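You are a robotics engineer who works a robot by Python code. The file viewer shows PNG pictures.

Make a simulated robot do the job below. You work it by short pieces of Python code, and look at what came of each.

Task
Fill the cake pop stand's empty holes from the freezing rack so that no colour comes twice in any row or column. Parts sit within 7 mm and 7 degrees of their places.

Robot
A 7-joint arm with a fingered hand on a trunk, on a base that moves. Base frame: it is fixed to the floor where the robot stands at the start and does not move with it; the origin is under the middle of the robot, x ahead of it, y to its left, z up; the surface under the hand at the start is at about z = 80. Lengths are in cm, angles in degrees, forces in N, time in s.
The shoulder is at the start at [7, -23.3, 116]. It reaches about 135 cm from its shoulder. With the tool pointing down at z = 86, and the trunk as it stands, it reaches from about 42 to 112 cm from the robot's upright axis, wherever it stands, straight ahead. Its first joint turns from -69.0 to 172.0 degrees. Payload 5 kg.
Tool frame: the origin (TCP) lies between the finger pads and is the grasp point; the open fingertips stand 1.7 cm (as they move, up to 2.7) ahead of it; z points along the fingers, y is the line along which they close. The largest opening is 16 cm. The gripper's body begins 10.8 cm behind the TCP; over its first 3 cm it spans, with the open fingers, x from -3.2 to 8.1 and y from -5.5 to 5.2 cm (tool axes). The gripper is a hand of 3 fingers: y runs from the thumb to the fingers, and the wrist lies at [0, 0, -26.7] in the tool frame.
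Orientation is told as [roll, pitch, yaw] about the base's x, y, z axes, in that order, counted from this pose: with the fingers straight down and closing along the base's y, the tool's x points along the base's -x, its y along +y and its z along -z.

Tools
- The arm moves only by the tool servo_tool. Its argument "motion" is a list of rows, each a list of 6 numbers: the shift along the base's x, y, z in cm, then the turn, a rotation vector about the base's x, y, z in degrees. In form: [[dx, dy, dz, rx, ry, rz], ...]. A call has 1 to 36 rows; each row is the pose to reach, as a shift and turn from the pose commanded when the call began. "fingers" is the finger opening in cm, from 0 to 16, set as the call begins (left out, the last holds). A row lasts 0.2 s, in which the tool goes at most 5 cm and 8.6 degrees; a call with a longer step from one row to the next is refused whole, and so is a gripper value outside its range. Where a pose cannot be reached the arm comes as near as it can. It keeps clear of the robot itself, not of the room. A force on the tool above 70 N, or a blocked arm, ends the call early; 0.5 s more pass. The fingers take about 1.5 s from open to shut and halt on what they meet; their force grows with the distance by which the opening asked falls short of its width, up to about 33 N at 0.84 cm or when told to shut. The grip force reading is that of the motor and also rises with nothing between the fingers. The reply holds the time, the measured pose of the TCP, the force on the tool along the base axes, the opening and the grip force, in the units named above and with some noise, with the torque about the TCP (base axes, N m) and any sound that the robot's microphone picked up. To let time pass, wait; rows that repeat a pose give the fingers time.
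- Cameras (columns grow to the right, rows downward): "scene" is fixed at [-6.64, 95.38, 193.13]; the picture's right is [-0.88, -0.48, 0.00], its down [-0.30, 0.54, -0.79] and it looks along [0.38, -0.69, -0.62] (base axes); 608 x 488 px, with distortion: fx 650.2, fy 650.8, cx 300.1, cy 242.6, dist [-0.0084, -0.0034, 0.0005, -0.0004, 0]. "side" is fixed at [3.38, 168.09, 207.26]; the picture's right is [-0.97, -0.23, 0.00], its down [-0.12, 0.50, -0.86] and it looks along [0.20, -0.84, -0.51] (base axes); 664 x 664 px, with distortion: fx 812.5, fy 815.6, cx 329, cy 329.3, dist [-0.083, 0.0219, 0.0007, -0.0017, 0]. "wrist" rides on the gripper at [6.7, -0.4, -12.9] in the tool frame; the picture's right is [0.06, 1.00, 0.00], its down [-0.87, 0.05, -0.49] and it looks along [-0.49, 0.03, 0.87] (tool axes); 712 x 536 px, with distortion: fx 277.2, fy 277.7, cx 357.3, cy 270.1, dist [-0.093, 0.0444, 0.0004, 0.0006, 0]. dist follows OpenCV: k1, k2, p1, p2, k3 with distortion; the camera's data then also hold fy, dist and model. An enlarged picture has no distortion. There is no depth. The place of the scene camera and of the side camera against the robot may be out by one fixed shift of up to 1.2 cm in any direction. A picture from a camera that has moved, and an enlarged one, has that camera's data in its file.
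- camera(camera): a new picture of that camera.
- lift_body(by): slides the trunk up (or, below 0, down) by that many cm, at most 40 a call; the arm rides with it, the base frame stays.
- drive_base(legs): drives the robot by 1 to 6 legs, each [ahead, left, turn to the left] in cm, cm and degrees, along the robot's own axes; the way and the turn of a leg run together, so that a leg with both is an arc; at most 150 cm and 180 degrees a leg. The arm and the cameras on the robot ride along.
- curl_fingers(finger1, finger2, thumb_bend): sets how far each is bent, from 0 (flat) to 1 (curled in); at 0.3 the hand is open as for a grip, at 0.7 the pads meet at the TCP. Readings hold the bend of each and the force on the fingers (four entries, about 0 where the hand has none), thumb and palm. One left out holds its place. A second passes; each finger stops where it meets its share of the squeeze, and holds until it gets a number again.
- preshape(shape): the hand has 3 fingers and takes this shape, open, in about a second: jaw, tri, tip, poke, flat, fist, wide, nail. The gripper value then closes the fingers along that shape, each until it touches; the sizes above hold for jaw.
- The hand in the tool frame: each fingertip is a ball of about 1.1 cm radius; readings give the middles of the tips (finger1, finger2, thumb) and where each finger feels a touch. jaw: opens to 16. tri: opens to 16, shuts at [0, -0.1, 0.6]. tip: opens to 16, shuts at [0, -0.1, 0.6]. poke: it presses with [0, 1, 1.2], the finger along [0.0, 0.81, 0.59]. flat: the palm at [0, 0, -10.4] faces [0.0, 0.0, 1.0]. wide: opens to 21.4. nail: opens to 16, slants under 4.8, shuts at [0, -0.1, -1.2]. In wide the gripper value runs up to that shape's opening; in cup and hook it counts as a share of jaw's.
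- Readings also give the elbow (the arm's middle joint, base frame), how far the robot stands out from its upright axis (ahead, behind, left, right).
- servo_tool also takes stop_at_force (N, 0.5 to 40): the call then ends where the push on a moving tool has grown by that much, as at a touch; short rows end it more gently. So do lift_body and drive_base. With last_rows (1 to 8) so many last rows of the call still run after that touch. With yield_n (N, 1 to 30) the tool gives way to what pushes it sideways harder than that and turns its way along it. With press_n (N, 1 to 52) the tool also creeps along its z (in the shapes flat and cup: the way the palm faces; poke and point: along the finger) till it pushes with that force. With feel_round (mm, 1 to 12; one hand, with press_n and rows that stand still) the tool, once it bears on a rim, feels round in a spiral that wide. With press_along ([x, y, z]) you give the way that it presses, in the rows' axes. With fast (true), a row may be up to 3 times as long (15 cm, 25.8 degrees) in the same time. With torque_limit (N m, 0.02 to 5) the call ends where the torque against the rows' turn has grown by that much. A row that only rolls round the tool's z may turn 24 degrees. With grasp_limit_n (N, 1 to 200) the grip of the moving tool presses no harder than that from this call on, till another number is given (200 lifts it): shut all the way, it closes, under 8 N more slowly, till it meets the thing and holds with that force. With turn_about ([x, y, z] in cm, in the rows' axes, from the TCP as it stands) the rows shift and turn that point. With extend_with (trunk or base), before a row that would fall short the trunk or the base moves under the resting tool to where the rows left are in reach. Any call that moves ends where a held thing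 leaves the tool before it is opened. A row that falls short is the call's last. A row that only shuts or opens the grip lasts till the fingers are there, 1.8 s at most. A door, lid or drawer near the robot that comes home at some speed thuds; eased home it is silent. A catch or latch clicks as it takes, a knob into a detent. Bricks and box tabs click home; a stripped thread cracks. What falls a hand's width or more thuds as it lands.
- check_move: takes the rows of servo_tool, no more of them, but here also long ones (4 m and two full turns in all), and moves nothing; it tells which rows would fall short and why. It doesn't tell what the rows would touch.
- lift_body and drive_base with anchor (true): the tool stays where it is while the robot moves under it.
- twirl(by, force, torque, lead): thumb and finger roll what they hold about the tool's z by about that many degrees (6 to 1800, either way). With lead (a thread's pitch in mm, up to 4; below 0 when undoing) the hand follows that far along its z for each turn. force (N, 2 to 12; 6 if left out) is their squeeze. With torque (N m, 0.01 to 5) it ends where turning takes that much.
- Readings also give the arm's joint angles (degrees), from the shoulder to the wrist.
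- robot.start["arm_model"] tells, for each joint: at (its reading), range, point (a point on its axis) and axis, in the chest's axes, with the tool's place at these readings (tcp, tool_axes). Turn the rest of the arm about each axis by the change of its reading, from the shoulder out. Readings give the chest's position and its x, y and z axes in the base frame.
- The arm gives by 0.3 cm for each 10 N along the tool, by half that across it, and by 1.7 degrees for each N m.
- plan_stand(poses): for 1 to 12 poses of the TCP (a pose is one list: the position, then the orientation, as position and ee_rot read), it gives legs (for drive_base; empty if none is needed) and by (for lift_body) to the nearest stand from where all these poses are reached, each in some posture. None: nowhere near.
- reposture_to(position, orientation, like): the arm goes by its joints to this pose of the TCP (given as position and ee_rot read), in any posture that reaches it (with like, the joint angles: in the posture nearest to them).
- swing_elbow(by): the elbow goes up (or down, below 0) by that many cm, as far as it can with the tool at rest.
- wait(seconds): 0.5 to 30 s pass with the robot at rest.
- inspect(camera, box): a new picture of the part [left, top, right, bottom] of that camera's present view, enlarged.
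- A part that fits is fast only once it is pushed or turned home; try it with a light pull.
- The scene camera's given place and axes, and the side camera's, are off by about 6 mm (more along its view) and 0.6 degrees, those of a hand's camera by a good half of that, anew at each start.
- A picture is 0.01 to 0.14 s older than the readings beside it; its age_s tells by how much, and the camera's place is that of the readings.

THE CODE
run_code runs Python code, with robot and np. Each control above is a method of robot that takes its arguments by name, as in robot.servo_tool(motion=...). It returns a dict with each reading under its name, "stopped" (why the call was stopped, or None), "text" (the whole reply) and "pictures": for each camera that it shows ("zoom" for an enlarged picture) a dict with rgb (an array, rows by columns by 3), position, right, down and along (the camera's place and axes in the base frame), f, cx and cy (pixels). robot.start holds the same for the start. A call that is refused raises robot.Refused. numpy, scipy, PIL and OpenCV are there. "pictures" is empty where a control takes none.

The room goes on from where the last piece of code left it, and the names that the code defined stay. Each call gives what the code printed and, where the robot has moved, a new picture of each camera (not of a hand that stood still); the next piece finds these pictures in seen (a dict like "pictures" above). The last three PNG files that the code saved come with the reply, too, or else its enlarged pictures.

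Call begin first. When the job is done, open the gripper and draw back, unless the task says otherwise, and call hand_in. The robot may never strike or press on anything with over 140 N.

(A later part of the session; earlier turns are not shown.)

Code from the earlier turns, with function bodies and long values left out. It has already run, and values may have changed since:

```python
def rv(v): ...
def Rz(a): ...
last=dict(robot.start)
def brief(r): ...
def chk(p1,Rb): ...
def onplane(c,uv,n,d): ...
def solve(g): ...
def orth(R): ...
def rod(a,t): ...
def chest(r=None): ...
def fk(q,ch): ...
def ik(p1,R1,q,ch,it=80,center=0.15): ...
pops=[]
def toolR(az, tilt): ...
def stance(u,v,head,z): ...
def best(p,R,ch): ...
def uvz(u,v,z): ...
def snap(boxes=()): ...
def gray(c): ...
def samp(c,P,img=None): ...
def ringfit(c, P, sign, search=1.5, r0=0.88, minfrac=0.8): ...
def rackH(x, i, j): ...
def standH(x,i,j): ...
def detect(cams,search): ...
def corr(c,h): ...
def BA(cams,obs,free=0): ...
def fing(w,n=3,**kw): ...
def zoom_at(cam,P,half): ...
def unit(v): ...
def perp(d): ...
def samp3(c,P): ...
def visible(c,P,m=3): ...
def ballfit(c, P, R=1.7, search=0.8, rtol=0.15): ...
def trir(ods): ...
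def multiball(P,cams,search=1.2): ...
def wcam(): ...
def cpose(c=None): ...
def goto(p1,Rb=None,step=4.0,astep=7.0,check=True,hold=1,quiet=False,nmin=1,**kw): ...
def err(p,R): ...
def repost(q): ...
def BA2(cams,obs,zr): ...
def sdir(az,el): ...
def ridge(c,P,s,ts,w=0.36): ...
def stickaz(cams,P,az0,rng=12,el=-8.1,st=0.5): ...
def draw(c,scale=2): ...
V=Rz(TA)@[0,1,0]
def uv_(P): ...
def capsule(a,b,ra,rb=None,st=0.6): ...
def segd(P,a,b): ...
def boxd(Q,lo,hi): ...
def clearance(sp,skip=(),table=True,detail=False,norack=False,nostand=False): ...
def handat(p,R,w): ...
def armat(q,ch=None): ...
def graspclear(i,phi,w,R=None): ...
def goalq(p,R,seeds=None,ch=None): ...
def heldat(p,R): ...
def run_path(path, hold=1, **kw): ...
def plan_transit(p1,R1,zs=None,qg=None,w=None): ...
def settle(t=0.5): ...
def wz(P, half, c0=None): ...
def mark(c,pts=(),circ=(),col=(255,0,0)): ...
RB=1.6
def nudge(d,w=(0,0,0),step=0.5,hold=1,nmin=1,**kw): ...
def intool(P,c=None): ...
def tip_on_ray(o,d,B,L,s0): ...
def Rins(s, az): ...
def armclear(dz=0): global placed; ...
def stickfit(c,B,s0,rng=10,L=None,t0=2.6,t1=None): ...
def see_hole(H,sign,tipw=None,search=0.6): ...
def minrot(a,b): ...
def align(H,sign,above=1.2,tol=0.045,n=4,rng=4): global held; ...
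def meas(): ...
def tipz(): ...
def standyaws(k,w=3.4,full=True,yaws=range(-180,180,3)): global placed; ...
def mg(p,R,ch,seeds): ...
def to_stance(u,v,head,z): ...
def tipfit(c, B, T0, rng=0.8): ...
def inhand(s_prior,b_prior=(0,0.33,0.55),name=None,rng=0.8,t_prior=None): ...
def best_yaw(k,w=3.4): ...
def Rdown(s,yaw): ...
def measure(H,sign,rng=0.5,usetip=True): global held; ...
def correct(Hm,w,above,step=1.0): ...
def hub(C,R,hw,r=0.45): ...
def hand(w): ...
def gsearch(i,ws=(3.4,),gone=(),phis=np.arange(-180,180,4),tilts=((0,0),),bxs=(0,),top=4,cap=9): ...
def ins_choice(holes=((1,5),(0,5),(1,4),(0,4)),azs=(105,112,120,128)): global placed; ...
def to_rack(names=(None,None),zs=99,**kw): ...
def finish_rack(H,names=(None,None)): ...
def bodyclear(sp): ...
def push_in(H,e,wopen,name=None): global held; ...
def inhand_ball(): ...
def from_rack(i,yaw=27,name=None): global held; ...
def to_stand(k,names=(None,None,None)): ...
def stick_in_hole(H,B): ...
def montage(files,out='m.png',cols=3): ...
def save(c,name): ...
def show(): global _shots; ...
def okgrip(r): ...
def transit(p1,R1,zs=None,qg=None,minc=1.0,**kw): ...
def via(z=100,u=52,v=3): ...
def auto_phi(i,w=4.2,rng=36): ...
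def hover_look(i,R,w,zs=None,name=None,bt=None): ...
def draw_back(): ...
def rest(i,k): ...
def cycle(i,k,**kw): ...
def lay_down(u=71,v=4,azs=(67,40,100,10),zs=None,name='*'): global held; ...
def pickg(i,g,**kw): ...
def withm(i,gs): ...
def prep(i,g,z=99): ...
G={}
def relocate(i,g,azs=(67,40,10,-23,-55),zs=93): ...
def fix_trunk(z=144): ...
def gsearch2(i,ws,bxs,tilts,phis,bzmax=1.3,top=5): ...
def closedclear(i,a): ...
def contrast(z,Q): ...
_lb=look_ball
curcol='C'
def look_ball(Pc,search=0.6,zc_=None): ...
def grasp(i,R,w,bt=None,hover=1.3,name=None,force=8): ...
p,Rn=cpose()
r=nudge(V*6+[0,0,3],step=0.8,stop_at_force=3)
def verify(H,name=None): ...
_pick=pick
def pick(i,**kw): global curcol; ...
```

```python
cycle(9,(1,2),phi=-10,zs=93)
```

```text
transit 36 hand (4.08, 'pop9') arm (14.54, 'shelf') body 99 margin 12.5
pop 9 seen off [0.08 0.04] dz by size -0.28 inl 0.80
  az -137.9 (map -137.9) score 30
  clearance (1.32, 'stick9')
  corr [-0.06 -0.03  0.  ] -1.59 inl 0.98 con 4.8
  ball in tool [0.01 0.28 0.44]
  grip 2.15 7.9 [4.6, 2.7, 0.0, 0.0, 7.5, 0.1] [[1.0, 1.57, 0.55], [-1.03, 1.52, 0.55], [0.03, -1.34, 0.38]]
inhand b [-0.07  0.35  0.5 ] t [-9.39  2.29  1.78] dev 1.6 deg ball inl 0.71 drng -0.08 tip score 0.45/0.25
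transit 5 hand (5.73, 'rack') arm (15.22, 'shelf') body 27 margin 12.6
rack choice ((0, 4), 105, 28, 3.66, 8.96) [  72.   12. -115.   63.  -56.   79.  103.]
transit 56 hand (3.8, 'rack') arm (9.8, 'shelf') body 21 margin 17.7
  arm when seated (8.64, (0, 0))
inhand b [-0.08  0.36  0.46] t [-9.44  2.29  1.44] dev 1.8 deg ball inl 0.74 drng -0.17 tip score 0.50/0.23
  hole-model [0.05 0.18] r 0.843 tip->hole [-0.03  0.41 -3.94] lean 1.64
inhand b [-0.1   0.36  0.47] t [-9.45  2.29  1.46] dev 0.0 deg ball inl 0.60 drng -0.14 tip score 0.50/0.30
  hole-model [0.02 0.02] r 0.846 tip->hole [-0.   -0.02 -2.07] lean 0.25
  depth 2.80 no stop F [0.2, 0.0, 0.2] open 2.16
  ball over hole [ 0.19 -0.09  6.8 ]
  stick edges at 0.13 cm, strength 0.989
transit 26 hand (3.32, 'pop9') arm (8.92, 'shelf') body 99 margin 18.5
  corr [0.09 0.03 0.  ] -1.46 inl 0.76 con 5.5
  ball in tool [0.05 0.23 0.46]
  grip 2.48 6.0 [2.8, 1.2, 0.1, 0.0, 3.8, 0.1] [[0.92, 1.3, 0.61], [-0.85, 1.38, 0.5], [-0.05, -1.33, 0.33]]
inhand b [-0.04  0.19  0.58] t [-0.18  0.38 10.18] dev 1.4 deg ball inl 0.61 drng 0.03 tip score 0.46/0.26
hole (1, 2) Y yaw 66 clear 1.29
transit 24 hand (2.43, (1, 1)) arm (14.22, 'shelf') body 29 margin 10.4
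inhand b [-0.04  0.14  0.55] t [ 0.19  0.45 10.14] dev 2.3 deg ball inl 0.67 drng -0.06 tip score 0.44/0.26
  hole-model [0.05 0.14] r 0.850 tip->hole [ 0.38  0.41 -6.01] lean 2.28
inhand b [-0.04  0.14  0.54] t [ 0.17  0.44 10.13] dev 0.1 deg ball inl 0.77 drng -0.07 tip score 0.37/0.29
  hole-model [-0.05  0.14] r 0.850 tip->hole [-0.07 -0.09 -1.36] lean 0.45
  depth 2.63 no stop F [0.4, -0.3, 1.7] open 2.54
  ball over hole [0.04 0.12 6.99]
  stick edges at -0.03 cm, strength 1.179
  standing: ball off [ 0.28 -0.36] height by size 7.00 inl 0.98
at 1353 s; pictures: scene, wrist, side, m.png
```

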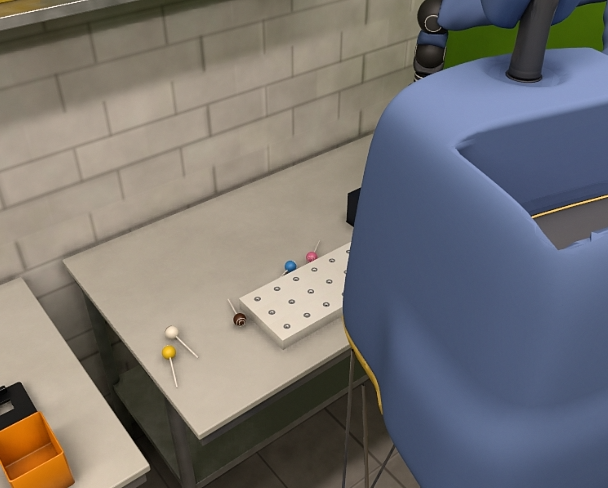

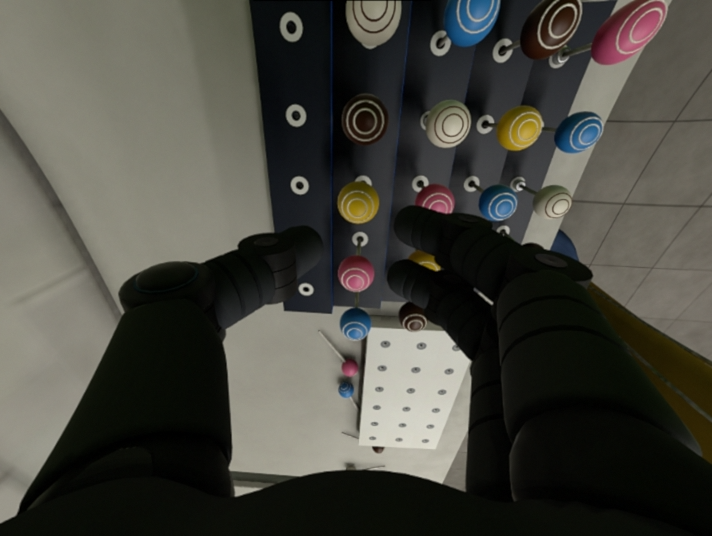

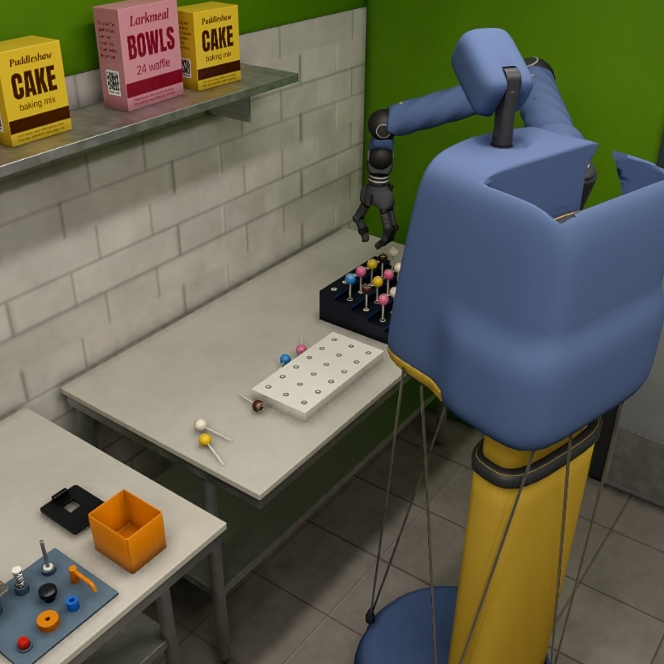

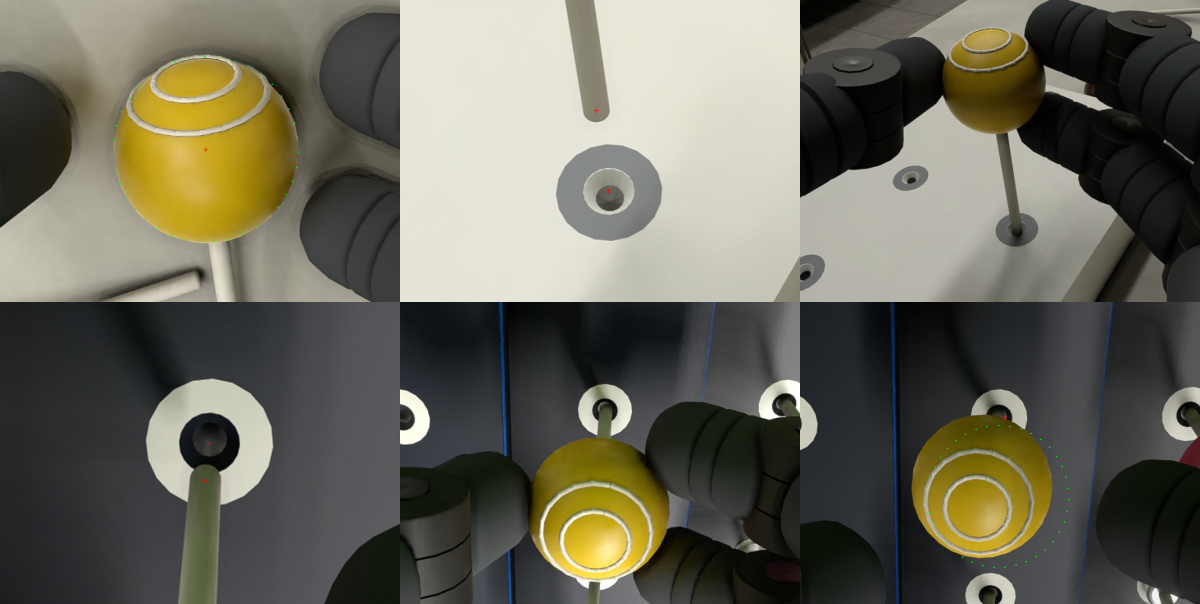

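```python
via(104);fix_trunk()
relocate(6,(0.74,'',39,0,12,4.0,0.15,1.0))
cycle(6,(0,3),phi=0,zs=89)
```

```text
transit 15 hand (5.25, (1, 0)) arm (15.0, 'shelf') body 99 margin 12.8
transit 18 hand (13.49, 'rack') arm (15.27, 'shelf') body 99 margin 16.7
transit 6 hand (4.3, 'rack') arm (11.27, 'shelf') body 99 margin 15.8
pop 6 seen off [0.13 0.06] dz by size -0.01 inl 0.78
  az -75.3 (map -74.8) score 27
  clearance (0.7, 'pop7')
  corr [0.01 0.02 0.  ] -2.13 inl 0.84 con 2.5
  corr [-0.07 -0.02  0.01] -1.05 inl 0.77 con 2.5
  ball in tool [0.1  0.37 0.95]
  grip 2.15 6.3 [3.0, 2.2, 0.0, 0.0, 5.1, 0.1] [[1.02, 1.55, 0.74], [-0.92, 1.4, 0.84], [0.06, -1.28, 0.71]]
inhand b [0.07 0.3  1.11] t [-7.49 -5.61  0.76] dev 1.2 deg ball inl 0.60 drng 0.09 tip score 0.39/0.15
lay down with stick az -55 margin 12
transit 7 hand (3.0, 'table') arm (8.81, 'shelf') body 37 margin 13.4
  ball in tool [0.05 0.29 1.11] drop 2.92
  down at ball z 81.42 stopped [0.0, -0.2, 0.9]
  lies off [ 0.   -0.02] inl 0.79
transit 9 hand (4.08, 'pop6') arm (10.15, 'shelf') body 99 margin 13.7
pop 6 seen off [-0.13  0.05] dz by size -0.03 inl 0.73
  az -54.8 (map -55.0) score 30
  clearance (1.62, 'stick6')
  corr [-0.   -0.09  0.  ] -1.35 inl 0.97 con 2.6
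  ball in tool [0.07 0.35 0.53]
  grip 2.43 6.7 [3.4, 1.8, 0.0, 0.0, 5.4, 0.1] [[0.97, 1.56, 0.6], [-0.91, 1.48, 0.5], [-0.03, -1.36, 0.34]]
inhand b [0.03 0.26 0.62] t [-9.49  0.43  1.84] dev 1.2 deg ball inl 0.50 drng 0.04 tip score 0.37/0.21
transit 6 hand (5.58, 'rack') arm (11.22, 'shelf') body 31 margin 16.0
rack choice ((0, 4), 105, 29, 4.33, 8.66) [  74.   14. -113.   66.  -55.   78.   95.]
transit 19 hand (3.8, 'rack') arm (11.62, 'shelf') body 29 margin 15.9
  arm when seated (7.36, (0, 0))
inhand b [0.03 0.24 0.59] t [-9.47  0.5   1.94] dev 0.9 deg ball inl 0.53 drng -0.05 tip score 0.50/0.23
  hole-model [0.08 0.04] r 0.848 tip->hole [ 0.05 -0.29 -4.08] lean 0.91
inhand b [0.04 0.24 0.57] t [-9.46  0.51  1.93] dev 0.1 deg ball inl 0.62 drng -0.08 tip score 0.49/0.32
  hole-model [ 0.05 -0.25] r 0.843 tip->hole [ 0.01 -0.12 -1.81] lean 0.21
  depth 2.75 stopped F [0.1, 0.5, 1.9] open 2.38
  ball over hole [-0.04 -0.07  6.86]
  stick edges at -0.02 cm, strength 1.105
transit 25 hand (3.95, 'pop6') arm (9.47, 'shelf') body 99 margin 18.9
  corr [ 0.03 -0.06  0.  ] -1.39 inl 0.86 con 5.1
  ball in tool [0.01 0.33 0.46]
  grip 2.43 7.9 [2.9, 3.1, 0.1, 0.0, 6.4, 0.0] [[0.91, 1.63, 0.58], [-1.0, 1.7, 0.41], [-0.02, -1.26, 0.35]]
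inhand b [-0.19  0.52  0.52] t [-0.16  0.01 10.11] dev 3.0 deg ball inl 0.61 drng 0.09 tip score 0.40/0.24
hole (0, 3) P yaw 0 clear 1.58
transit 27 hand (3.19, (1, 0)) arm (7.46, 'shelf') body 29 margin 8.7
inhand b [-0.2   0.49  0.51] t [-0.18  0.08 10.1 ] dev 0.6 deg ball inl 0.62 drng 0.01 tip score 0.49/0.31
  hole-model [0.06 0.16] r 0.850 tip->hole [ 0.18  0.03 -5.84] lean 0.40
inhand b [-0.2   0.49  0.51] t [-0.19  0.07 10.1 ] dev 0.1 deg ball inl 0.66 drng 0.02 tip score 0.41/0.24
  hole-model [-0.07 -0.05] r 0.853 tip->hole [-0.05  0.06 -1.37] lean 0.41
  depth 2.76 stopped F [0.5, -0.2, 0.6] open 2.25
  ball over hole [ 0.07 -0.24  6.86]
  stick edges at 0.05 cm, strength 0.598
  standing: ball off [ 0.33 -0.37] height by size 6.93 inl 0.79
at 1457 s; pictures: scene, wrist, side, m.png
```

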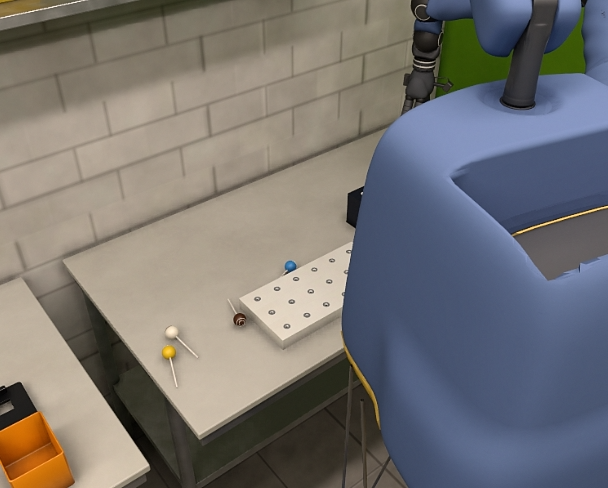

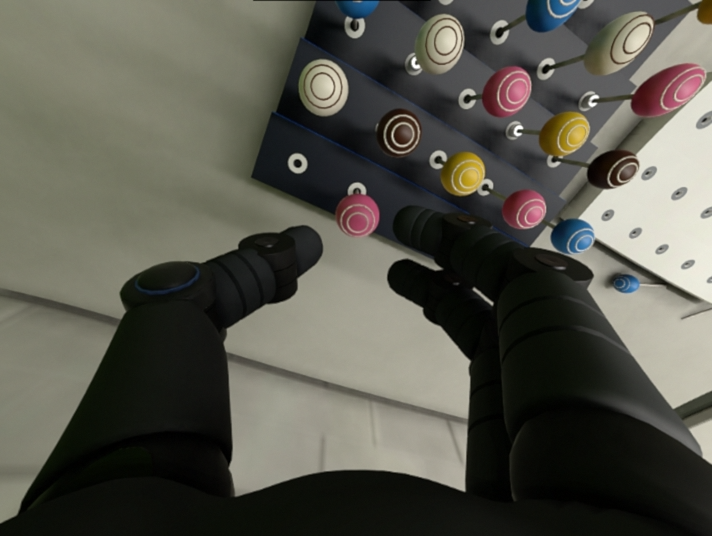

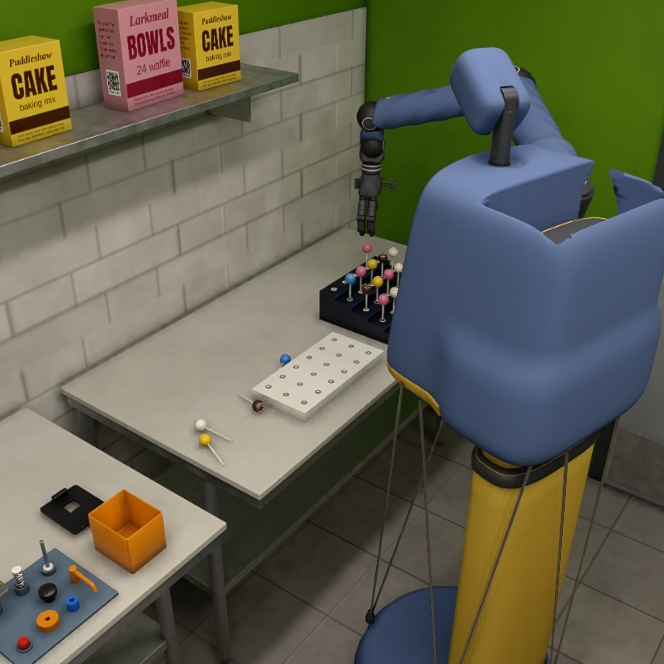

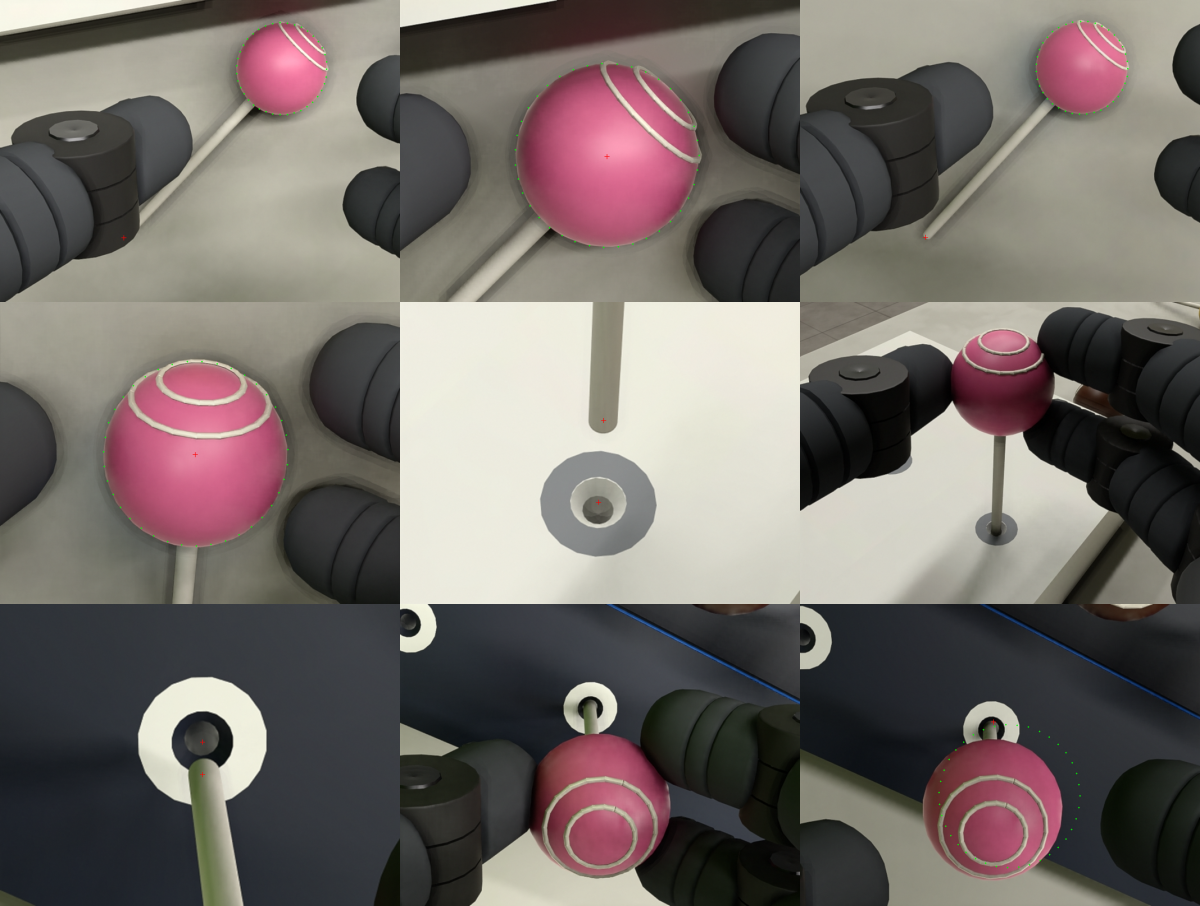

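```python
via(104);fix_trunk()
o=gsearch2(7,(4.0,),(-0.35,-0.2,0),[(0,0),(0,-8),(8,0),(8,-8),(0,-12),(5,-5),(5,-10)],np.arange(54,100,3),bzmax=1.05)
o=sorted([a for a in o if a[8]>1.5],key=lambda a:-a[0]);print(o[:4]);g=o[0][:8]
relocate(7,g);show()
```

```text
transit 18 hand (3.34, (0, 3)) arm (8.71, 'shelf') body 99 margin 11.0
[(0.63, 'rack', 66, 0, -12, 4.0, -0.35, 1.05, 10.23), (0.6, 'rack', 66, 0, -12, 4.0, -0.35, 1.0, 10.19), (0.57, 'rack', 66, 0, -12, 4.0, -0.35, np.float64(0.95), 10.14), (0.57, 'stick7', 72, 5, -5, 4.0, -0.35, 1.05, 9.66)]
transit 26 hand (13.49, 'rack') arm (15.72, 'shelf') body 99 margin 17.4
transit 6 hand (4.39, 'rack') arm (11.13, 'shelf') body 99 margin 17.4
pop 7 seen off [-0.    0.03] dz by size -0.09 inl 0.80
  az 83.8 (map 82.1) score 11
  clearance (0.62, 'rack')
  corr [0.   0.02 0.  ] -2.22 inl 0.74 con 4.7
  corr [ 0.01 -0.   -0.  ] -1.07 inl 0.69 con 5.4
  ball in tool [-0.33  0.23  0.88]
  grip 1.86 6.4 [2.8, 4.7, 0.0, 0.0, 6.8, 0.0] [[0.81, 1.32, 0.78], [-1.15, 1.72, 0.84], [-0.1, -1.26, 0.75]]
lay down with stick az 67 margin 13
transit 7 hand (3.0, 'table') arm (9.15, 'shelf') body 34 margin 16.6
  ball in tool [-0.41  0.34  1.01] drop 3.16
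  down at ball z 81.68 stopped [1.3, -0.6, 0.3]
  lies off [0.04 0.12] inl 0.77
at 1492 s; pictures: scene, wrist, side, m.png
```

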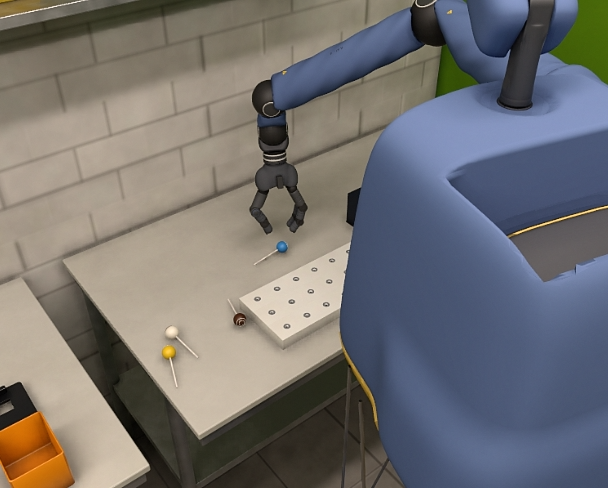

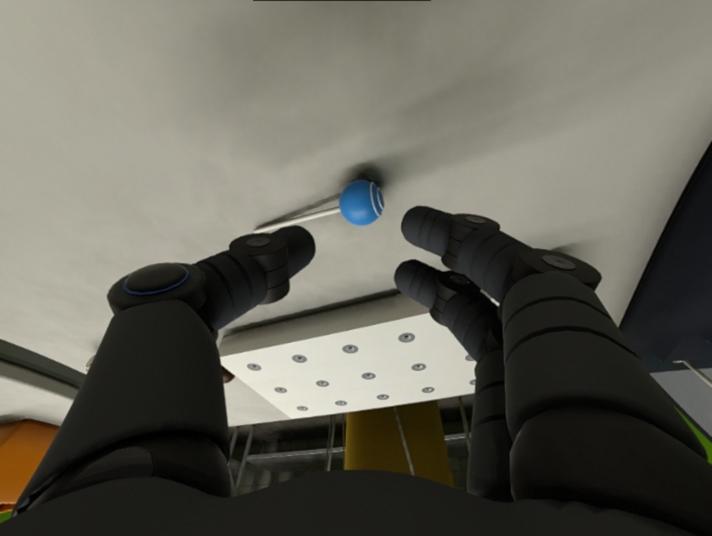

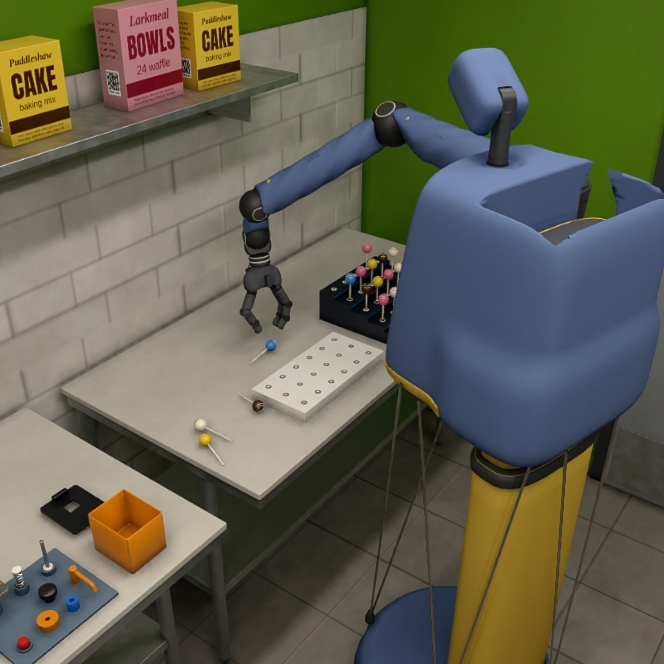

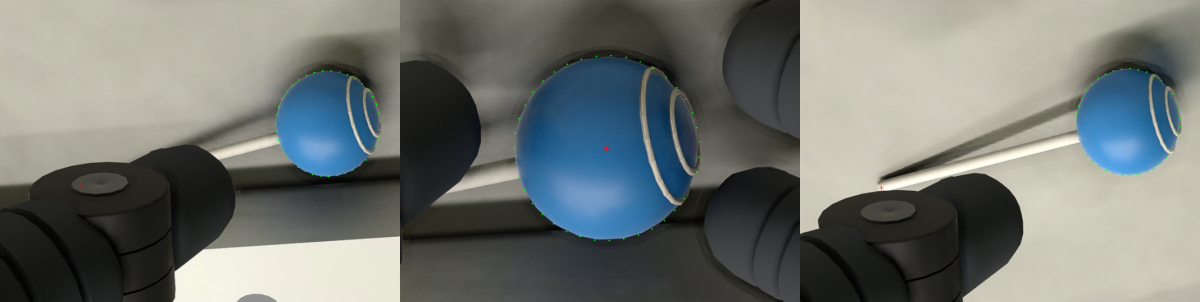

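```python
fix_trunk();cycle(7,(0,1),phi=0,zs=89)
```

```text
transit 14 hand (4.11, 'pop7') arm (10.62, 'shelf') body 99 margin 16.1
pop 7 seen off [ 0.07 -0.05] dz by size 0.09 inl 0.98
  az 67.4 (map 67.4) score 30
  clearance (1.62, 'stick7')
  corr [ 0.07 -0.03  0.  ] -1.28 inl 0.98 con 3.9
  ball in tool [-0.03  0.32  0.55]
  grip 2.47 7.7 [3.1, 3.4, 0.0, 0.0, 6.8, 0.0] [[0.98, 1.37, 0.66], [-1.04, 1.39, 0.54], [0.0, -1.53, 0.46]]
inhand b [-0.04  0.17  0.52] t [-9.52  0.22  2.  ] dev 0.6 deg ball inl 0.63 drng -0.09 tip score 0.45/0.22
transit 6 hand (5.57, 'rack') arm (11.17, 'shelf') body 31 margin 16.0
rack choice ((0, 4), 105, 29, 4.42, 9.44) [  73.   14. -113.   66.  -55.   77.   94.]
transit 32 hand (3.8, 'rack') arm (10.54, 'shelf') body 29 margin 16.1
  arm when seated (7.88, (0, 0))
inhand b [-0.11  0.2   0.6 ] t [-9.6   0.25  2.03] dev 0.3 deg ball inl 0.54 drng 0.10 tip score 0.49/0.23
  hole-model [ 0.18 -0.06] r 0.847 tip->hole [ 0.33 -0.1  -3.91] lean 0.36
inhand b [-0.11  0.2   0.59] t [-9.6   0.25  2.03] dev 0.0 deg ball inl 0.57 drng 0.09 tip score 0.49/0.32
  hole-model [ 0.03 -0.01] r 0.845 tip->hole [-0.01 -0.02 -1.97] lean 0.33
  depth 2.66 stopped F [1.4, -0.5, -0.1] open 2.47
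  ball over hole [0.11 0.13 6.93]
  stick edges at 0.11 cm, strength 0.613
transit 25 hand (4.05, 'pop7') arm (9.33, 'shelf') body 99 margin 18.8
  corr [-0.02 -0.09  0.  ] -1.17 inl 0.73 con 6.1
  ball in tool [0.12 0.26 0.42]
  grip 2.52 7.7 [2.6, 2.3, 0.1, 0.0, 4.9, 0.0] [[0.93, 1.53, 0.63], [-1.0, 1.38, 0.56], [0.02, -1.39, 0.49]]
inhand b [-0.05  0.25  0.64] t [-0.08  0.23 10.24] dev 0.2 deg ball inl 0.57 drng 0.16 tip score 0.49/0.25
hole (0, 1) B yaw 0 clear 1.58
transit 23 hand (4.21, (1, 1)) arm (7.91, 'shelf') body 29 margin 10.7
inhand b [-0.06  0.23  0.6 ] t [-0.36  0.42 10.19] dev 2.0 deg ball inl 0.59 drng 0.06 tip score 0.48/0.25
  hole-model [0.06 0.03] r 0.854 tip->hole [-0.17 -0.19 -6.12] lean 1.75
inhand b [-0.07  0.25  0.66] t [-0.22  0.34 10.26] dev 1.1 deg ball inl 0.66 drng 0.17 tip score 0.38/0.18
  hole-model [-0.01 -0.06] r 0.848 tip->hole [-0.02  0.04 -1.12] lean 0.70
  depth 2.69 no stop F [-0.5, -0.2, 1.3] open 2.52
  ball over hole [0.11 0.06 6.84]
  stick edges at -0.01 cm, strength 0.610
  standing: ball off [0.11 0.32] height by size 6.98 inl 0.66
at 1568 s; pictures: scene, wrist, side, m.png
```

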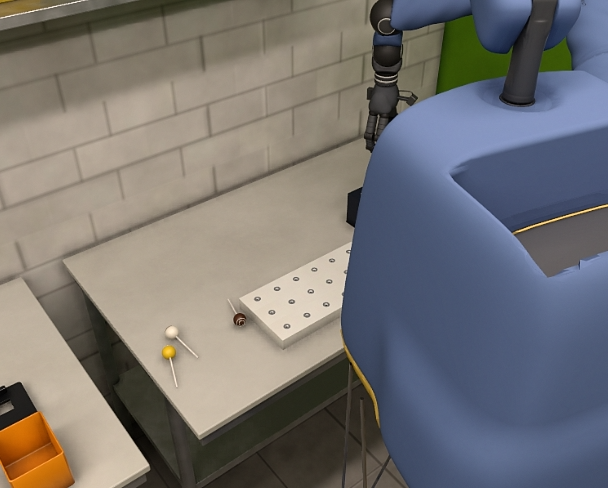

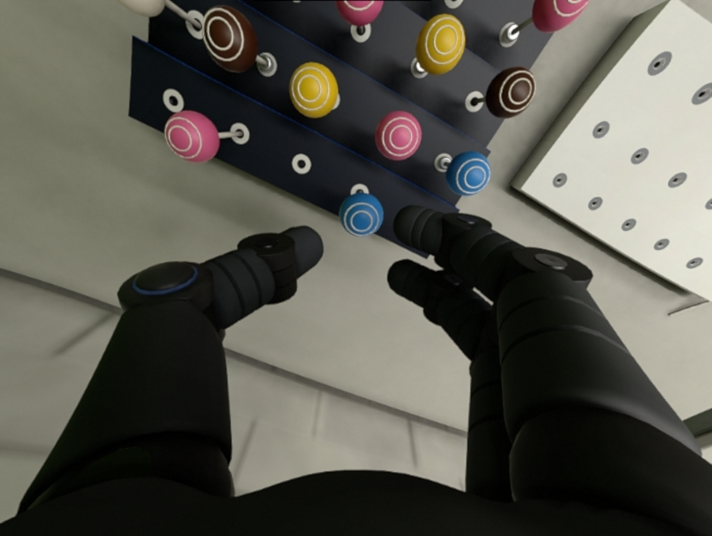

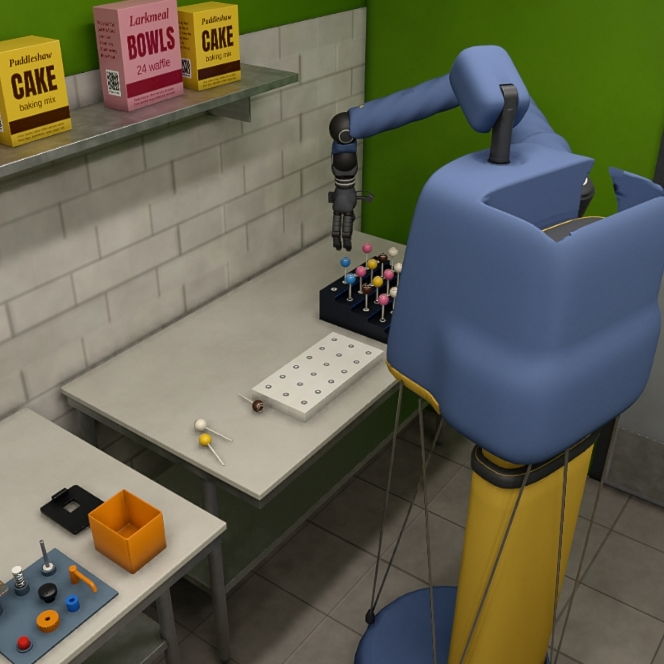

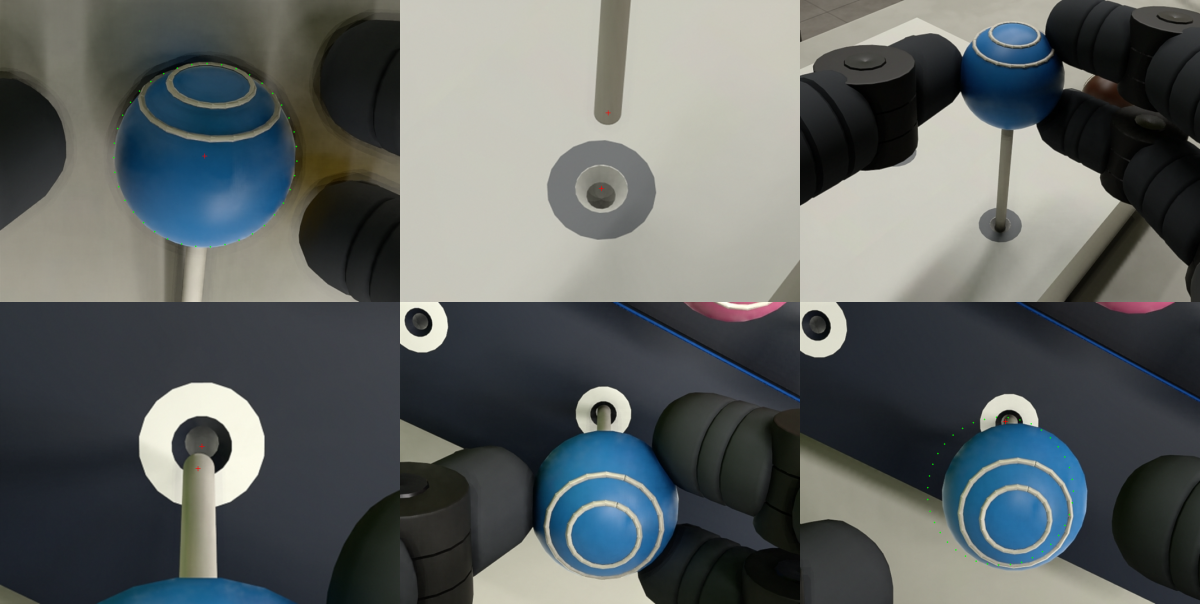

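```python
via(104);via(100,v=10)
to_stance(-7,19,-18,138)
for i in (11,12):
    try: print(i);auto_phi(i)
    except Exception as e: print('none')
o=gsearch2(10,(4.0,),(0,0.2,0.35),[(0,0),(0,8),(8,0),(8,8),(0,12),(5,5),(10,0),(5,10)],np.arange(84,126,3),bzmax=1.05)
o=sorted([a for a in o if a[8]>1.5],key=lambda a:-a[0]);print(o[:4]);G[10]=[a[:8] for a in o[:3]];withm(10,G[10])
```

```text
transit 14 hand (3.51, (0, 1)) arm (8.03, 'shelf') body 99 margin 12.0
transit 5 hand (14.73, 'rack') arm (21.75, 'shelf') body 99 margin 17.0
t 1576.9 pos [51.83, -11.04, 100.14] rot [-0.9, 1.5, 0.4] F [-0.4, -0.7, -0.1] open 3.52 gf 0.1 stop None q [104.2, 33.6, -118.1, 126.2, -68.4, -1.0, 70.9]
t 1578.2 pos [51.81, -11.06, 100.18] rot [-0.9, 1.5, 0.4] F [0.4, 0.9, 0.2] open 3.52 gf 0.0 stop None q [108.0, 34.3, -116.2, 127.7, -70.2, 3.2, 71.9]
stance [0.89, 20.2, -18.1] [1.37, 19.54, 138.4] [35.54, -46.0, 151.64]
11
phi options [(1.0, 0, 1.57, 17), (0.98, 6, 1.34, 18), (0.98, -6, 1.4, 17)]
12
phi options [(0.18, -30, 0.36, 17), (0.08, -24, 0.21, 17)]
[(0.56, 'stick10', 111, 0, 12, 4.0, 0.35, 1.05, 10.19), (0.53, 'stick10', 111, 0, 12, 4.0, 0.35, 1.0, 10.14), (0.51, 'rack', 105, 8, 0, 4.0, 0.35, 1.0, 9.09), (0.51, 'rack', 105, 8, 0, 4.0, 0.35, 1.05, 9.14)]
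10 (0.56, 'stick10', 111, 0, 12, 4.0, 0.35, 1.05) margin 14 15 [  93.    6. -122.  105.  -70.   -3.    6.]
10 (0.53, 'stick10', 111, 0, 12, 4.0, 0.35, 1.0) margin 14 15 [  93.    6. -122.  105.  -70.   -3.    6.]
10 (0.51, 'rack', 105, 8, 0, 4.0, 0.35, 1.0) margin 16 17 [  88.   16. -116.  113.  -68.  -19.   10.]
at 1578 s; pictures: scene, wrist, side
```

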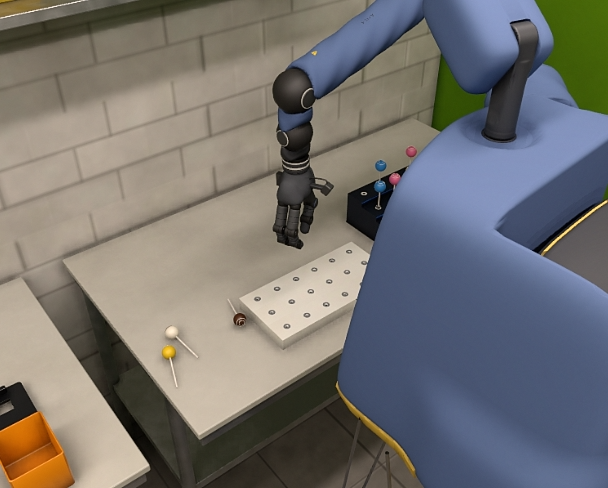

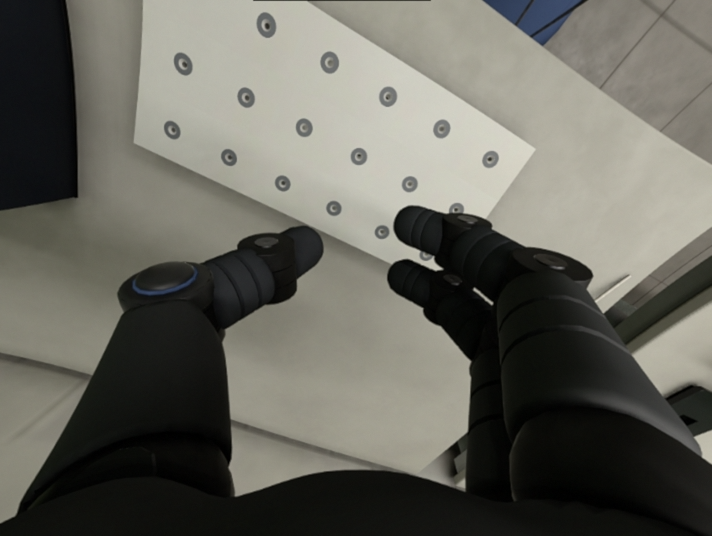

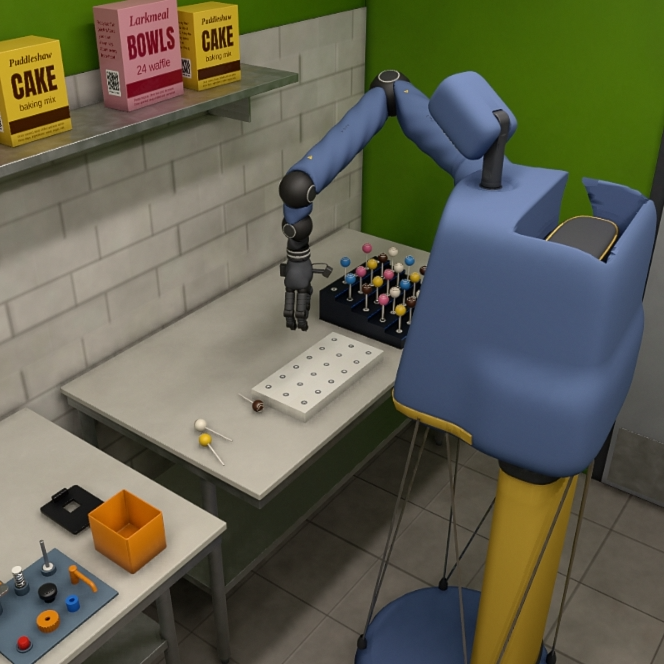

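```python
try:
    g=G[10][1];R=toolR(pops[10]['az']+g[2],0)@rv([g[3],g[4],0]);transit(uvz(54,18,96),R,zs=96,fingers=4.0)
    pickg(10,g,zs=92)
    transit(uvz(60,18,91),cpose()[1],zs=91)
    lay_down(u=70,v=12,azs=(-23,-5),zs=91)
    pick(11,phi=0,zs=91,names=('*','*',None))
    transit(uvz(58,15,91),cpose()[1],zs=91)
    lay_down(u=70,v=-1,azs=(-23,-35),zs=91)
finally: show()
```

```text
transit 13 hand (10.49, 'rack') arm (16.56, 'shelf') body 99 margin 14.1
transit 7 hand (4.29, 'rack') arm (14.67, 'shelf') body 99 margin 14.1
pop 10 seen off [ 0.07 -0.03] dz by size -0.34 inl 0.74
  az -38.2 (map -37.1) score 30
  clearance (0.54, 'stick10')
  corr [ 0.03  0.02 -0.01] -2.27 inl 0.76 con 4.5
  corr [ 0.01  0.02 -0.  ] -0.84 inl 0.72 con 4.5
  ball in tool [0.3  0.29 1.15]
  grip 2.25 6.1 [3.0, 1.1, 0.1, 0.0, 3.9, 0.0] [[1.01, 1.43, 0.85], [-0.76, 1.06, 0.78], [0.2, -1.38, 0.73]]
transit 6 hand (5.22, 'rack') arm (14.91, 'shelf') body 27 margin 13.4
lay down with stick az -5 margin 12
transit 8 hand (3.0, 'table') arm (12.37, 'shelf') body 35 margin 13.1
  ball in tool [0.35 0.14 1.28] drop 2.74
  down at ball z 81.45 stopped [-0.2, -0.3, 1.5]
  lies off [ 0.1  -0.07] inl 0.61
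transit 13 hand (4.08, 'pop11') arm (12.29, 'shelf') body 99 margin 12.8
pop 11 seen off [-0.04 -0.11] dz by size -0.03 inl 0.91
  az 164.5 (map 164.4) score 30
  clearance (1.62, 'stick11')
  corr [0.03 0.09 0.  ] -1.09 inl 0.74 con 2.2
  ball in tool [-0.02  0.32  0.7 ]
  grip 2.43 6.8 [2.9, 2.0, 0.0, 0.0, 5.0, 0.1] [[1.11, 1.52, 0.7], [-1.06, 1.64, 0.6], [-0.01, -1.3, 0.65]]
inhand b [-0.03  0.36  0.65] t [-9.52  0.4   2.07] dev 0.2 deg ball inl 0.81 drng 0.16 tip score 0.44/0.21
transit 11 hand (5.55, 'rack') arm (14.27, 'shelf') body 24 margin 16.5
lay down with stick az -23 margin 11
transit 35 hand (2.98, 'table') arm (11.11, 'shelf') body 24 margin 13.3
  ball in tool [-0.1   0.35  0.75] drop 2.89
  down at ball z 81.57 stopped [0.1, 0.5, -0.1]
  lies off [ 0.13 -0.02] inl 0.90
at 1641 s; pictures: scene, wrist, side, m.png
```

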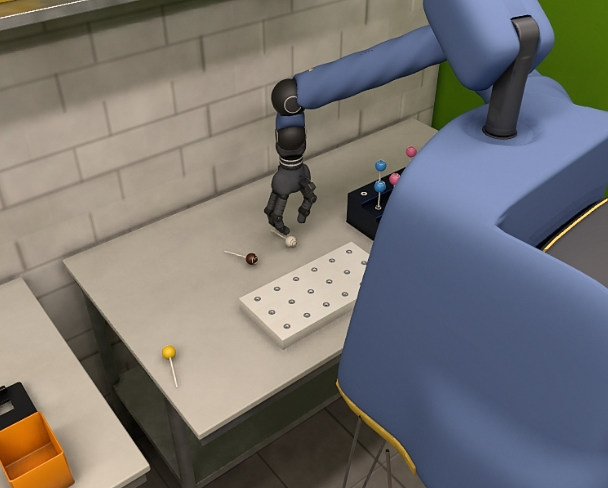

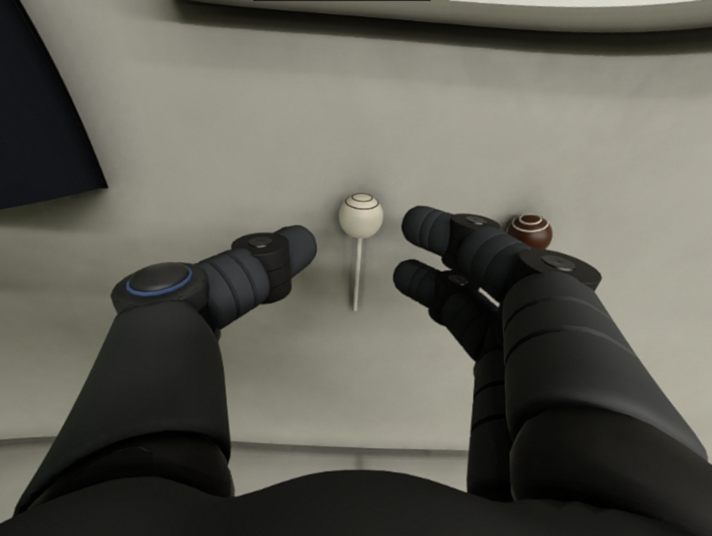

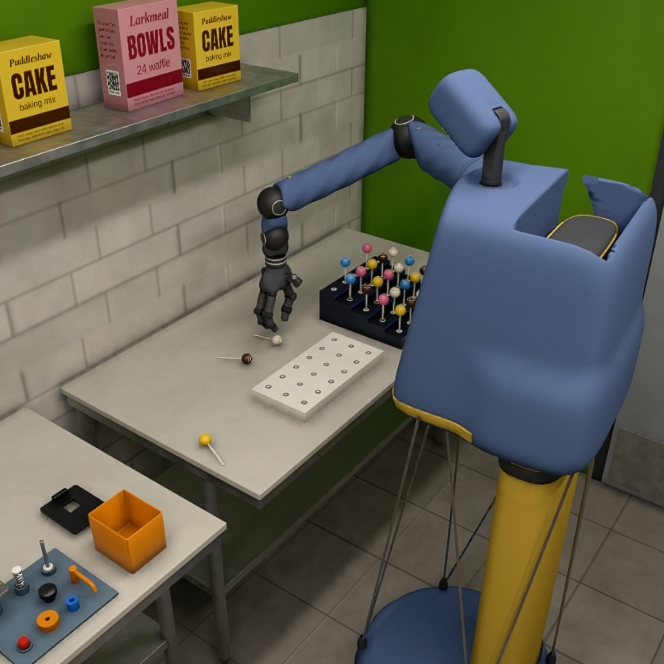

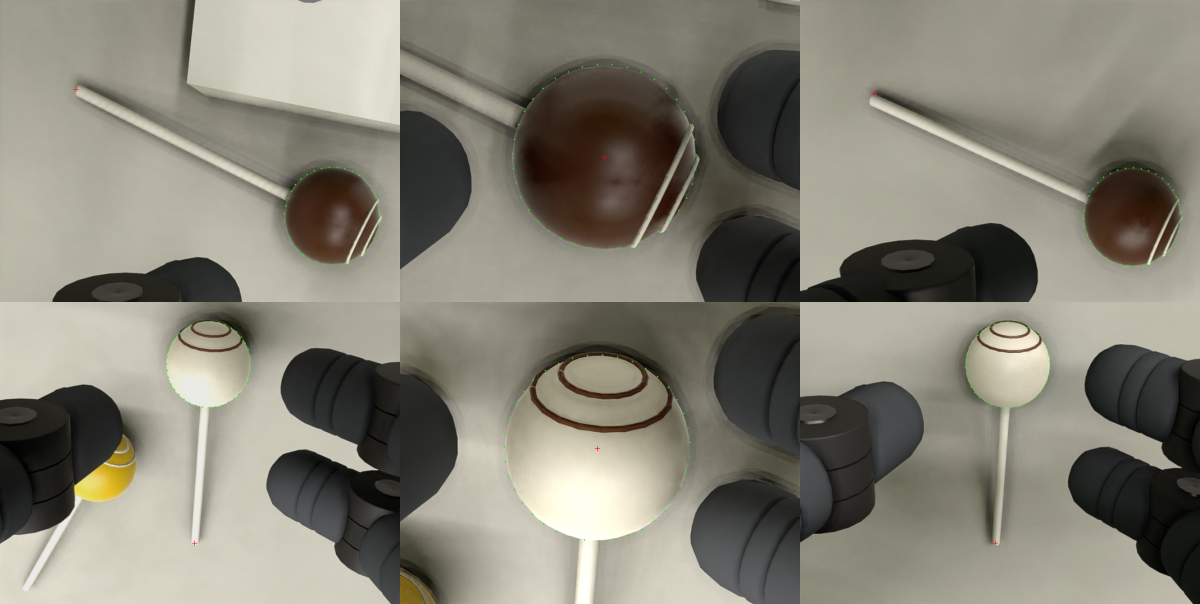

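```python
try:
    pick(12,phi=0,zs=92,names=('*','*',None))
    transit(uvz(54,12,95),cpose()[1],zs=95)
    to_stance(-7,19,-38,144);assert okgrip(last)
except BaseException: show();raise
rest(12,(0,4))
```

```text
transit 32 hand (4.08, 'pop12') arm (10.28, 'shelf') body 99 margin 13.0
pop 12 seen off [-0.16 -0.15] dz by size 0.04 inl 0.99
  az 137.6 (map 137.3) score 30
  clearance (1.62, 'stick12')
  corr [ 0.1  -0.04 -0.  ] -1.15 inl 0.99 con 5.7
  ball in tool [-0.1   0.25  0.63]
  grip 2.14 5.6 [2.2, 4.1, 0.0, 0.0, 6.3, 0.1] [[1.01, 1.41, 0.59], [-1.0, 1.43, 0.63], [0.03, -1.37, 0.49]]
inhand b [-0.04  0.27  0.56] t [-9.54  0.16  1.93] dev 0.8 deg ball inl 0.76 drng -0.01 tip score 0.40/0.27
transit 14 hand (9.64, 'rack') arm (14.59, 'shelf') body 20 margin 15.5
t 1664.5 pos [54.27, -10.21, 94.88] rot [0.3, 0.1, 137.6] F [0.3, -0.4, -0.3] open 2.14 gf 5.3 stop None q [104.0, 28.5, -127.4, 121.4, -57.9, -4.8, -68.1]
t 1667.7 pos [54.39, -10.3, 95.02] rot [0.1, -0.2, 137.5] F [-0.4, 0.1, 0.8] open 2.14 gf 5.5 stop None q [101.5, 7.3, -120.9, 110.3, -58.8, 1.0, -75.4]
stance [1.03, 20.38, -38.1] [1.31, 19.67, 143.99] [33.39, -39.6, 153.45]
rack choice ((0, 4), 105, 30, 4.48, 7.26) [  73.   14. -114.   65.  -54.   78.   93.]
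transit 41 hand (3.8, 'rack') arm (10.83, 'shelf') body 20 margin 18.5
  arm when seated (7.29, 'pop11')
inhand b [-0.09  0.35  0.65] t [-9.57  0.22  2.17] dev 0.9 deg ball inl 0.58 drng 0.18 tip score 0.49/0.23
  hole-model [0.18 0.  ] r 0.846 tip->hole [ 0.11 -0.28 -3.83] lean 1.05
inhand b [-0.1   0.35  0.65] t [-9.58  0.22  2.17] dev 0.0 deg ball inl 0.56 drng 0.18 tip score 0.50/0.31
  hole-model [ 0.1  -0.05] r 0.848 tip->hole [ 0.03  0.02 -2.06] lean 0.24
  depth 2.70 stopped F [0.5, 0.3, 1.7] open 2.18
  ball over hole [0.01 0.02 6.88]
  stick edges at -0.02 cm, strength 0.879
transit 25 hand (4.05, 'pop12') arm (9.2, 'shelf') body 99 margin 18.7
  corr [0.01 0.01 0.  ] -1.40 inl 0.63 con 5.6
  ball in tool [-0.06  0.29  0.53]
  grip 2.5 8.0 [3.2, 3.1, 0.0, 0.1, 6.7, 0.1] [[0.98, 1.35, 0.47], [-1.01, 1.35, 0.51], [-0.05, -1.4, 0.5]]
inhand b [-0.11  0.25  0.57] t [ 0.06  0.29 10.17] dev 1.0 deg ball inl 0.56 drng 0.08 tip score 0.49/0.28
hole (0, 4) Y yaw 66 clear 1.29
transit 30 hand (2.57, (0, 3)) arm (7.71, 'shelf') body 29 margin 8.1
inhand b [-0.1   0.25  0.54] t [-0.03  0.28 10.14] dev 0.6 deg ball inl 0.63 drng -0.02 tip score 0.48/0.25
  hole-model [0.07 0.29] r 0.855 tip->hole [ 0.07 -0.04 -6.01] lean 0.55
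inhand b [-0.1   0.25  0.54] t [-0.05  0.27 10.14] dev 0.2 deg ball inl 0.79 drng -0.01 tip score 0.41/0.26
  hole-model [-0.08  0.13] r 0.854 tip->hole [-0.05 -0.03 -1.21] lean 0.81
  depth 2.67 stopped F [0.6, -0.5, 0.6] open 2.45
  ball over hole [-0.18  0.09  6.92]
  stick edges at -0.14 cm, strength 1.016
  standing: ball off [-0.12 -0.16] height by size 6.86 inl 0.94
at 1734 s; pictures: scene, wrist, side, m.png
```

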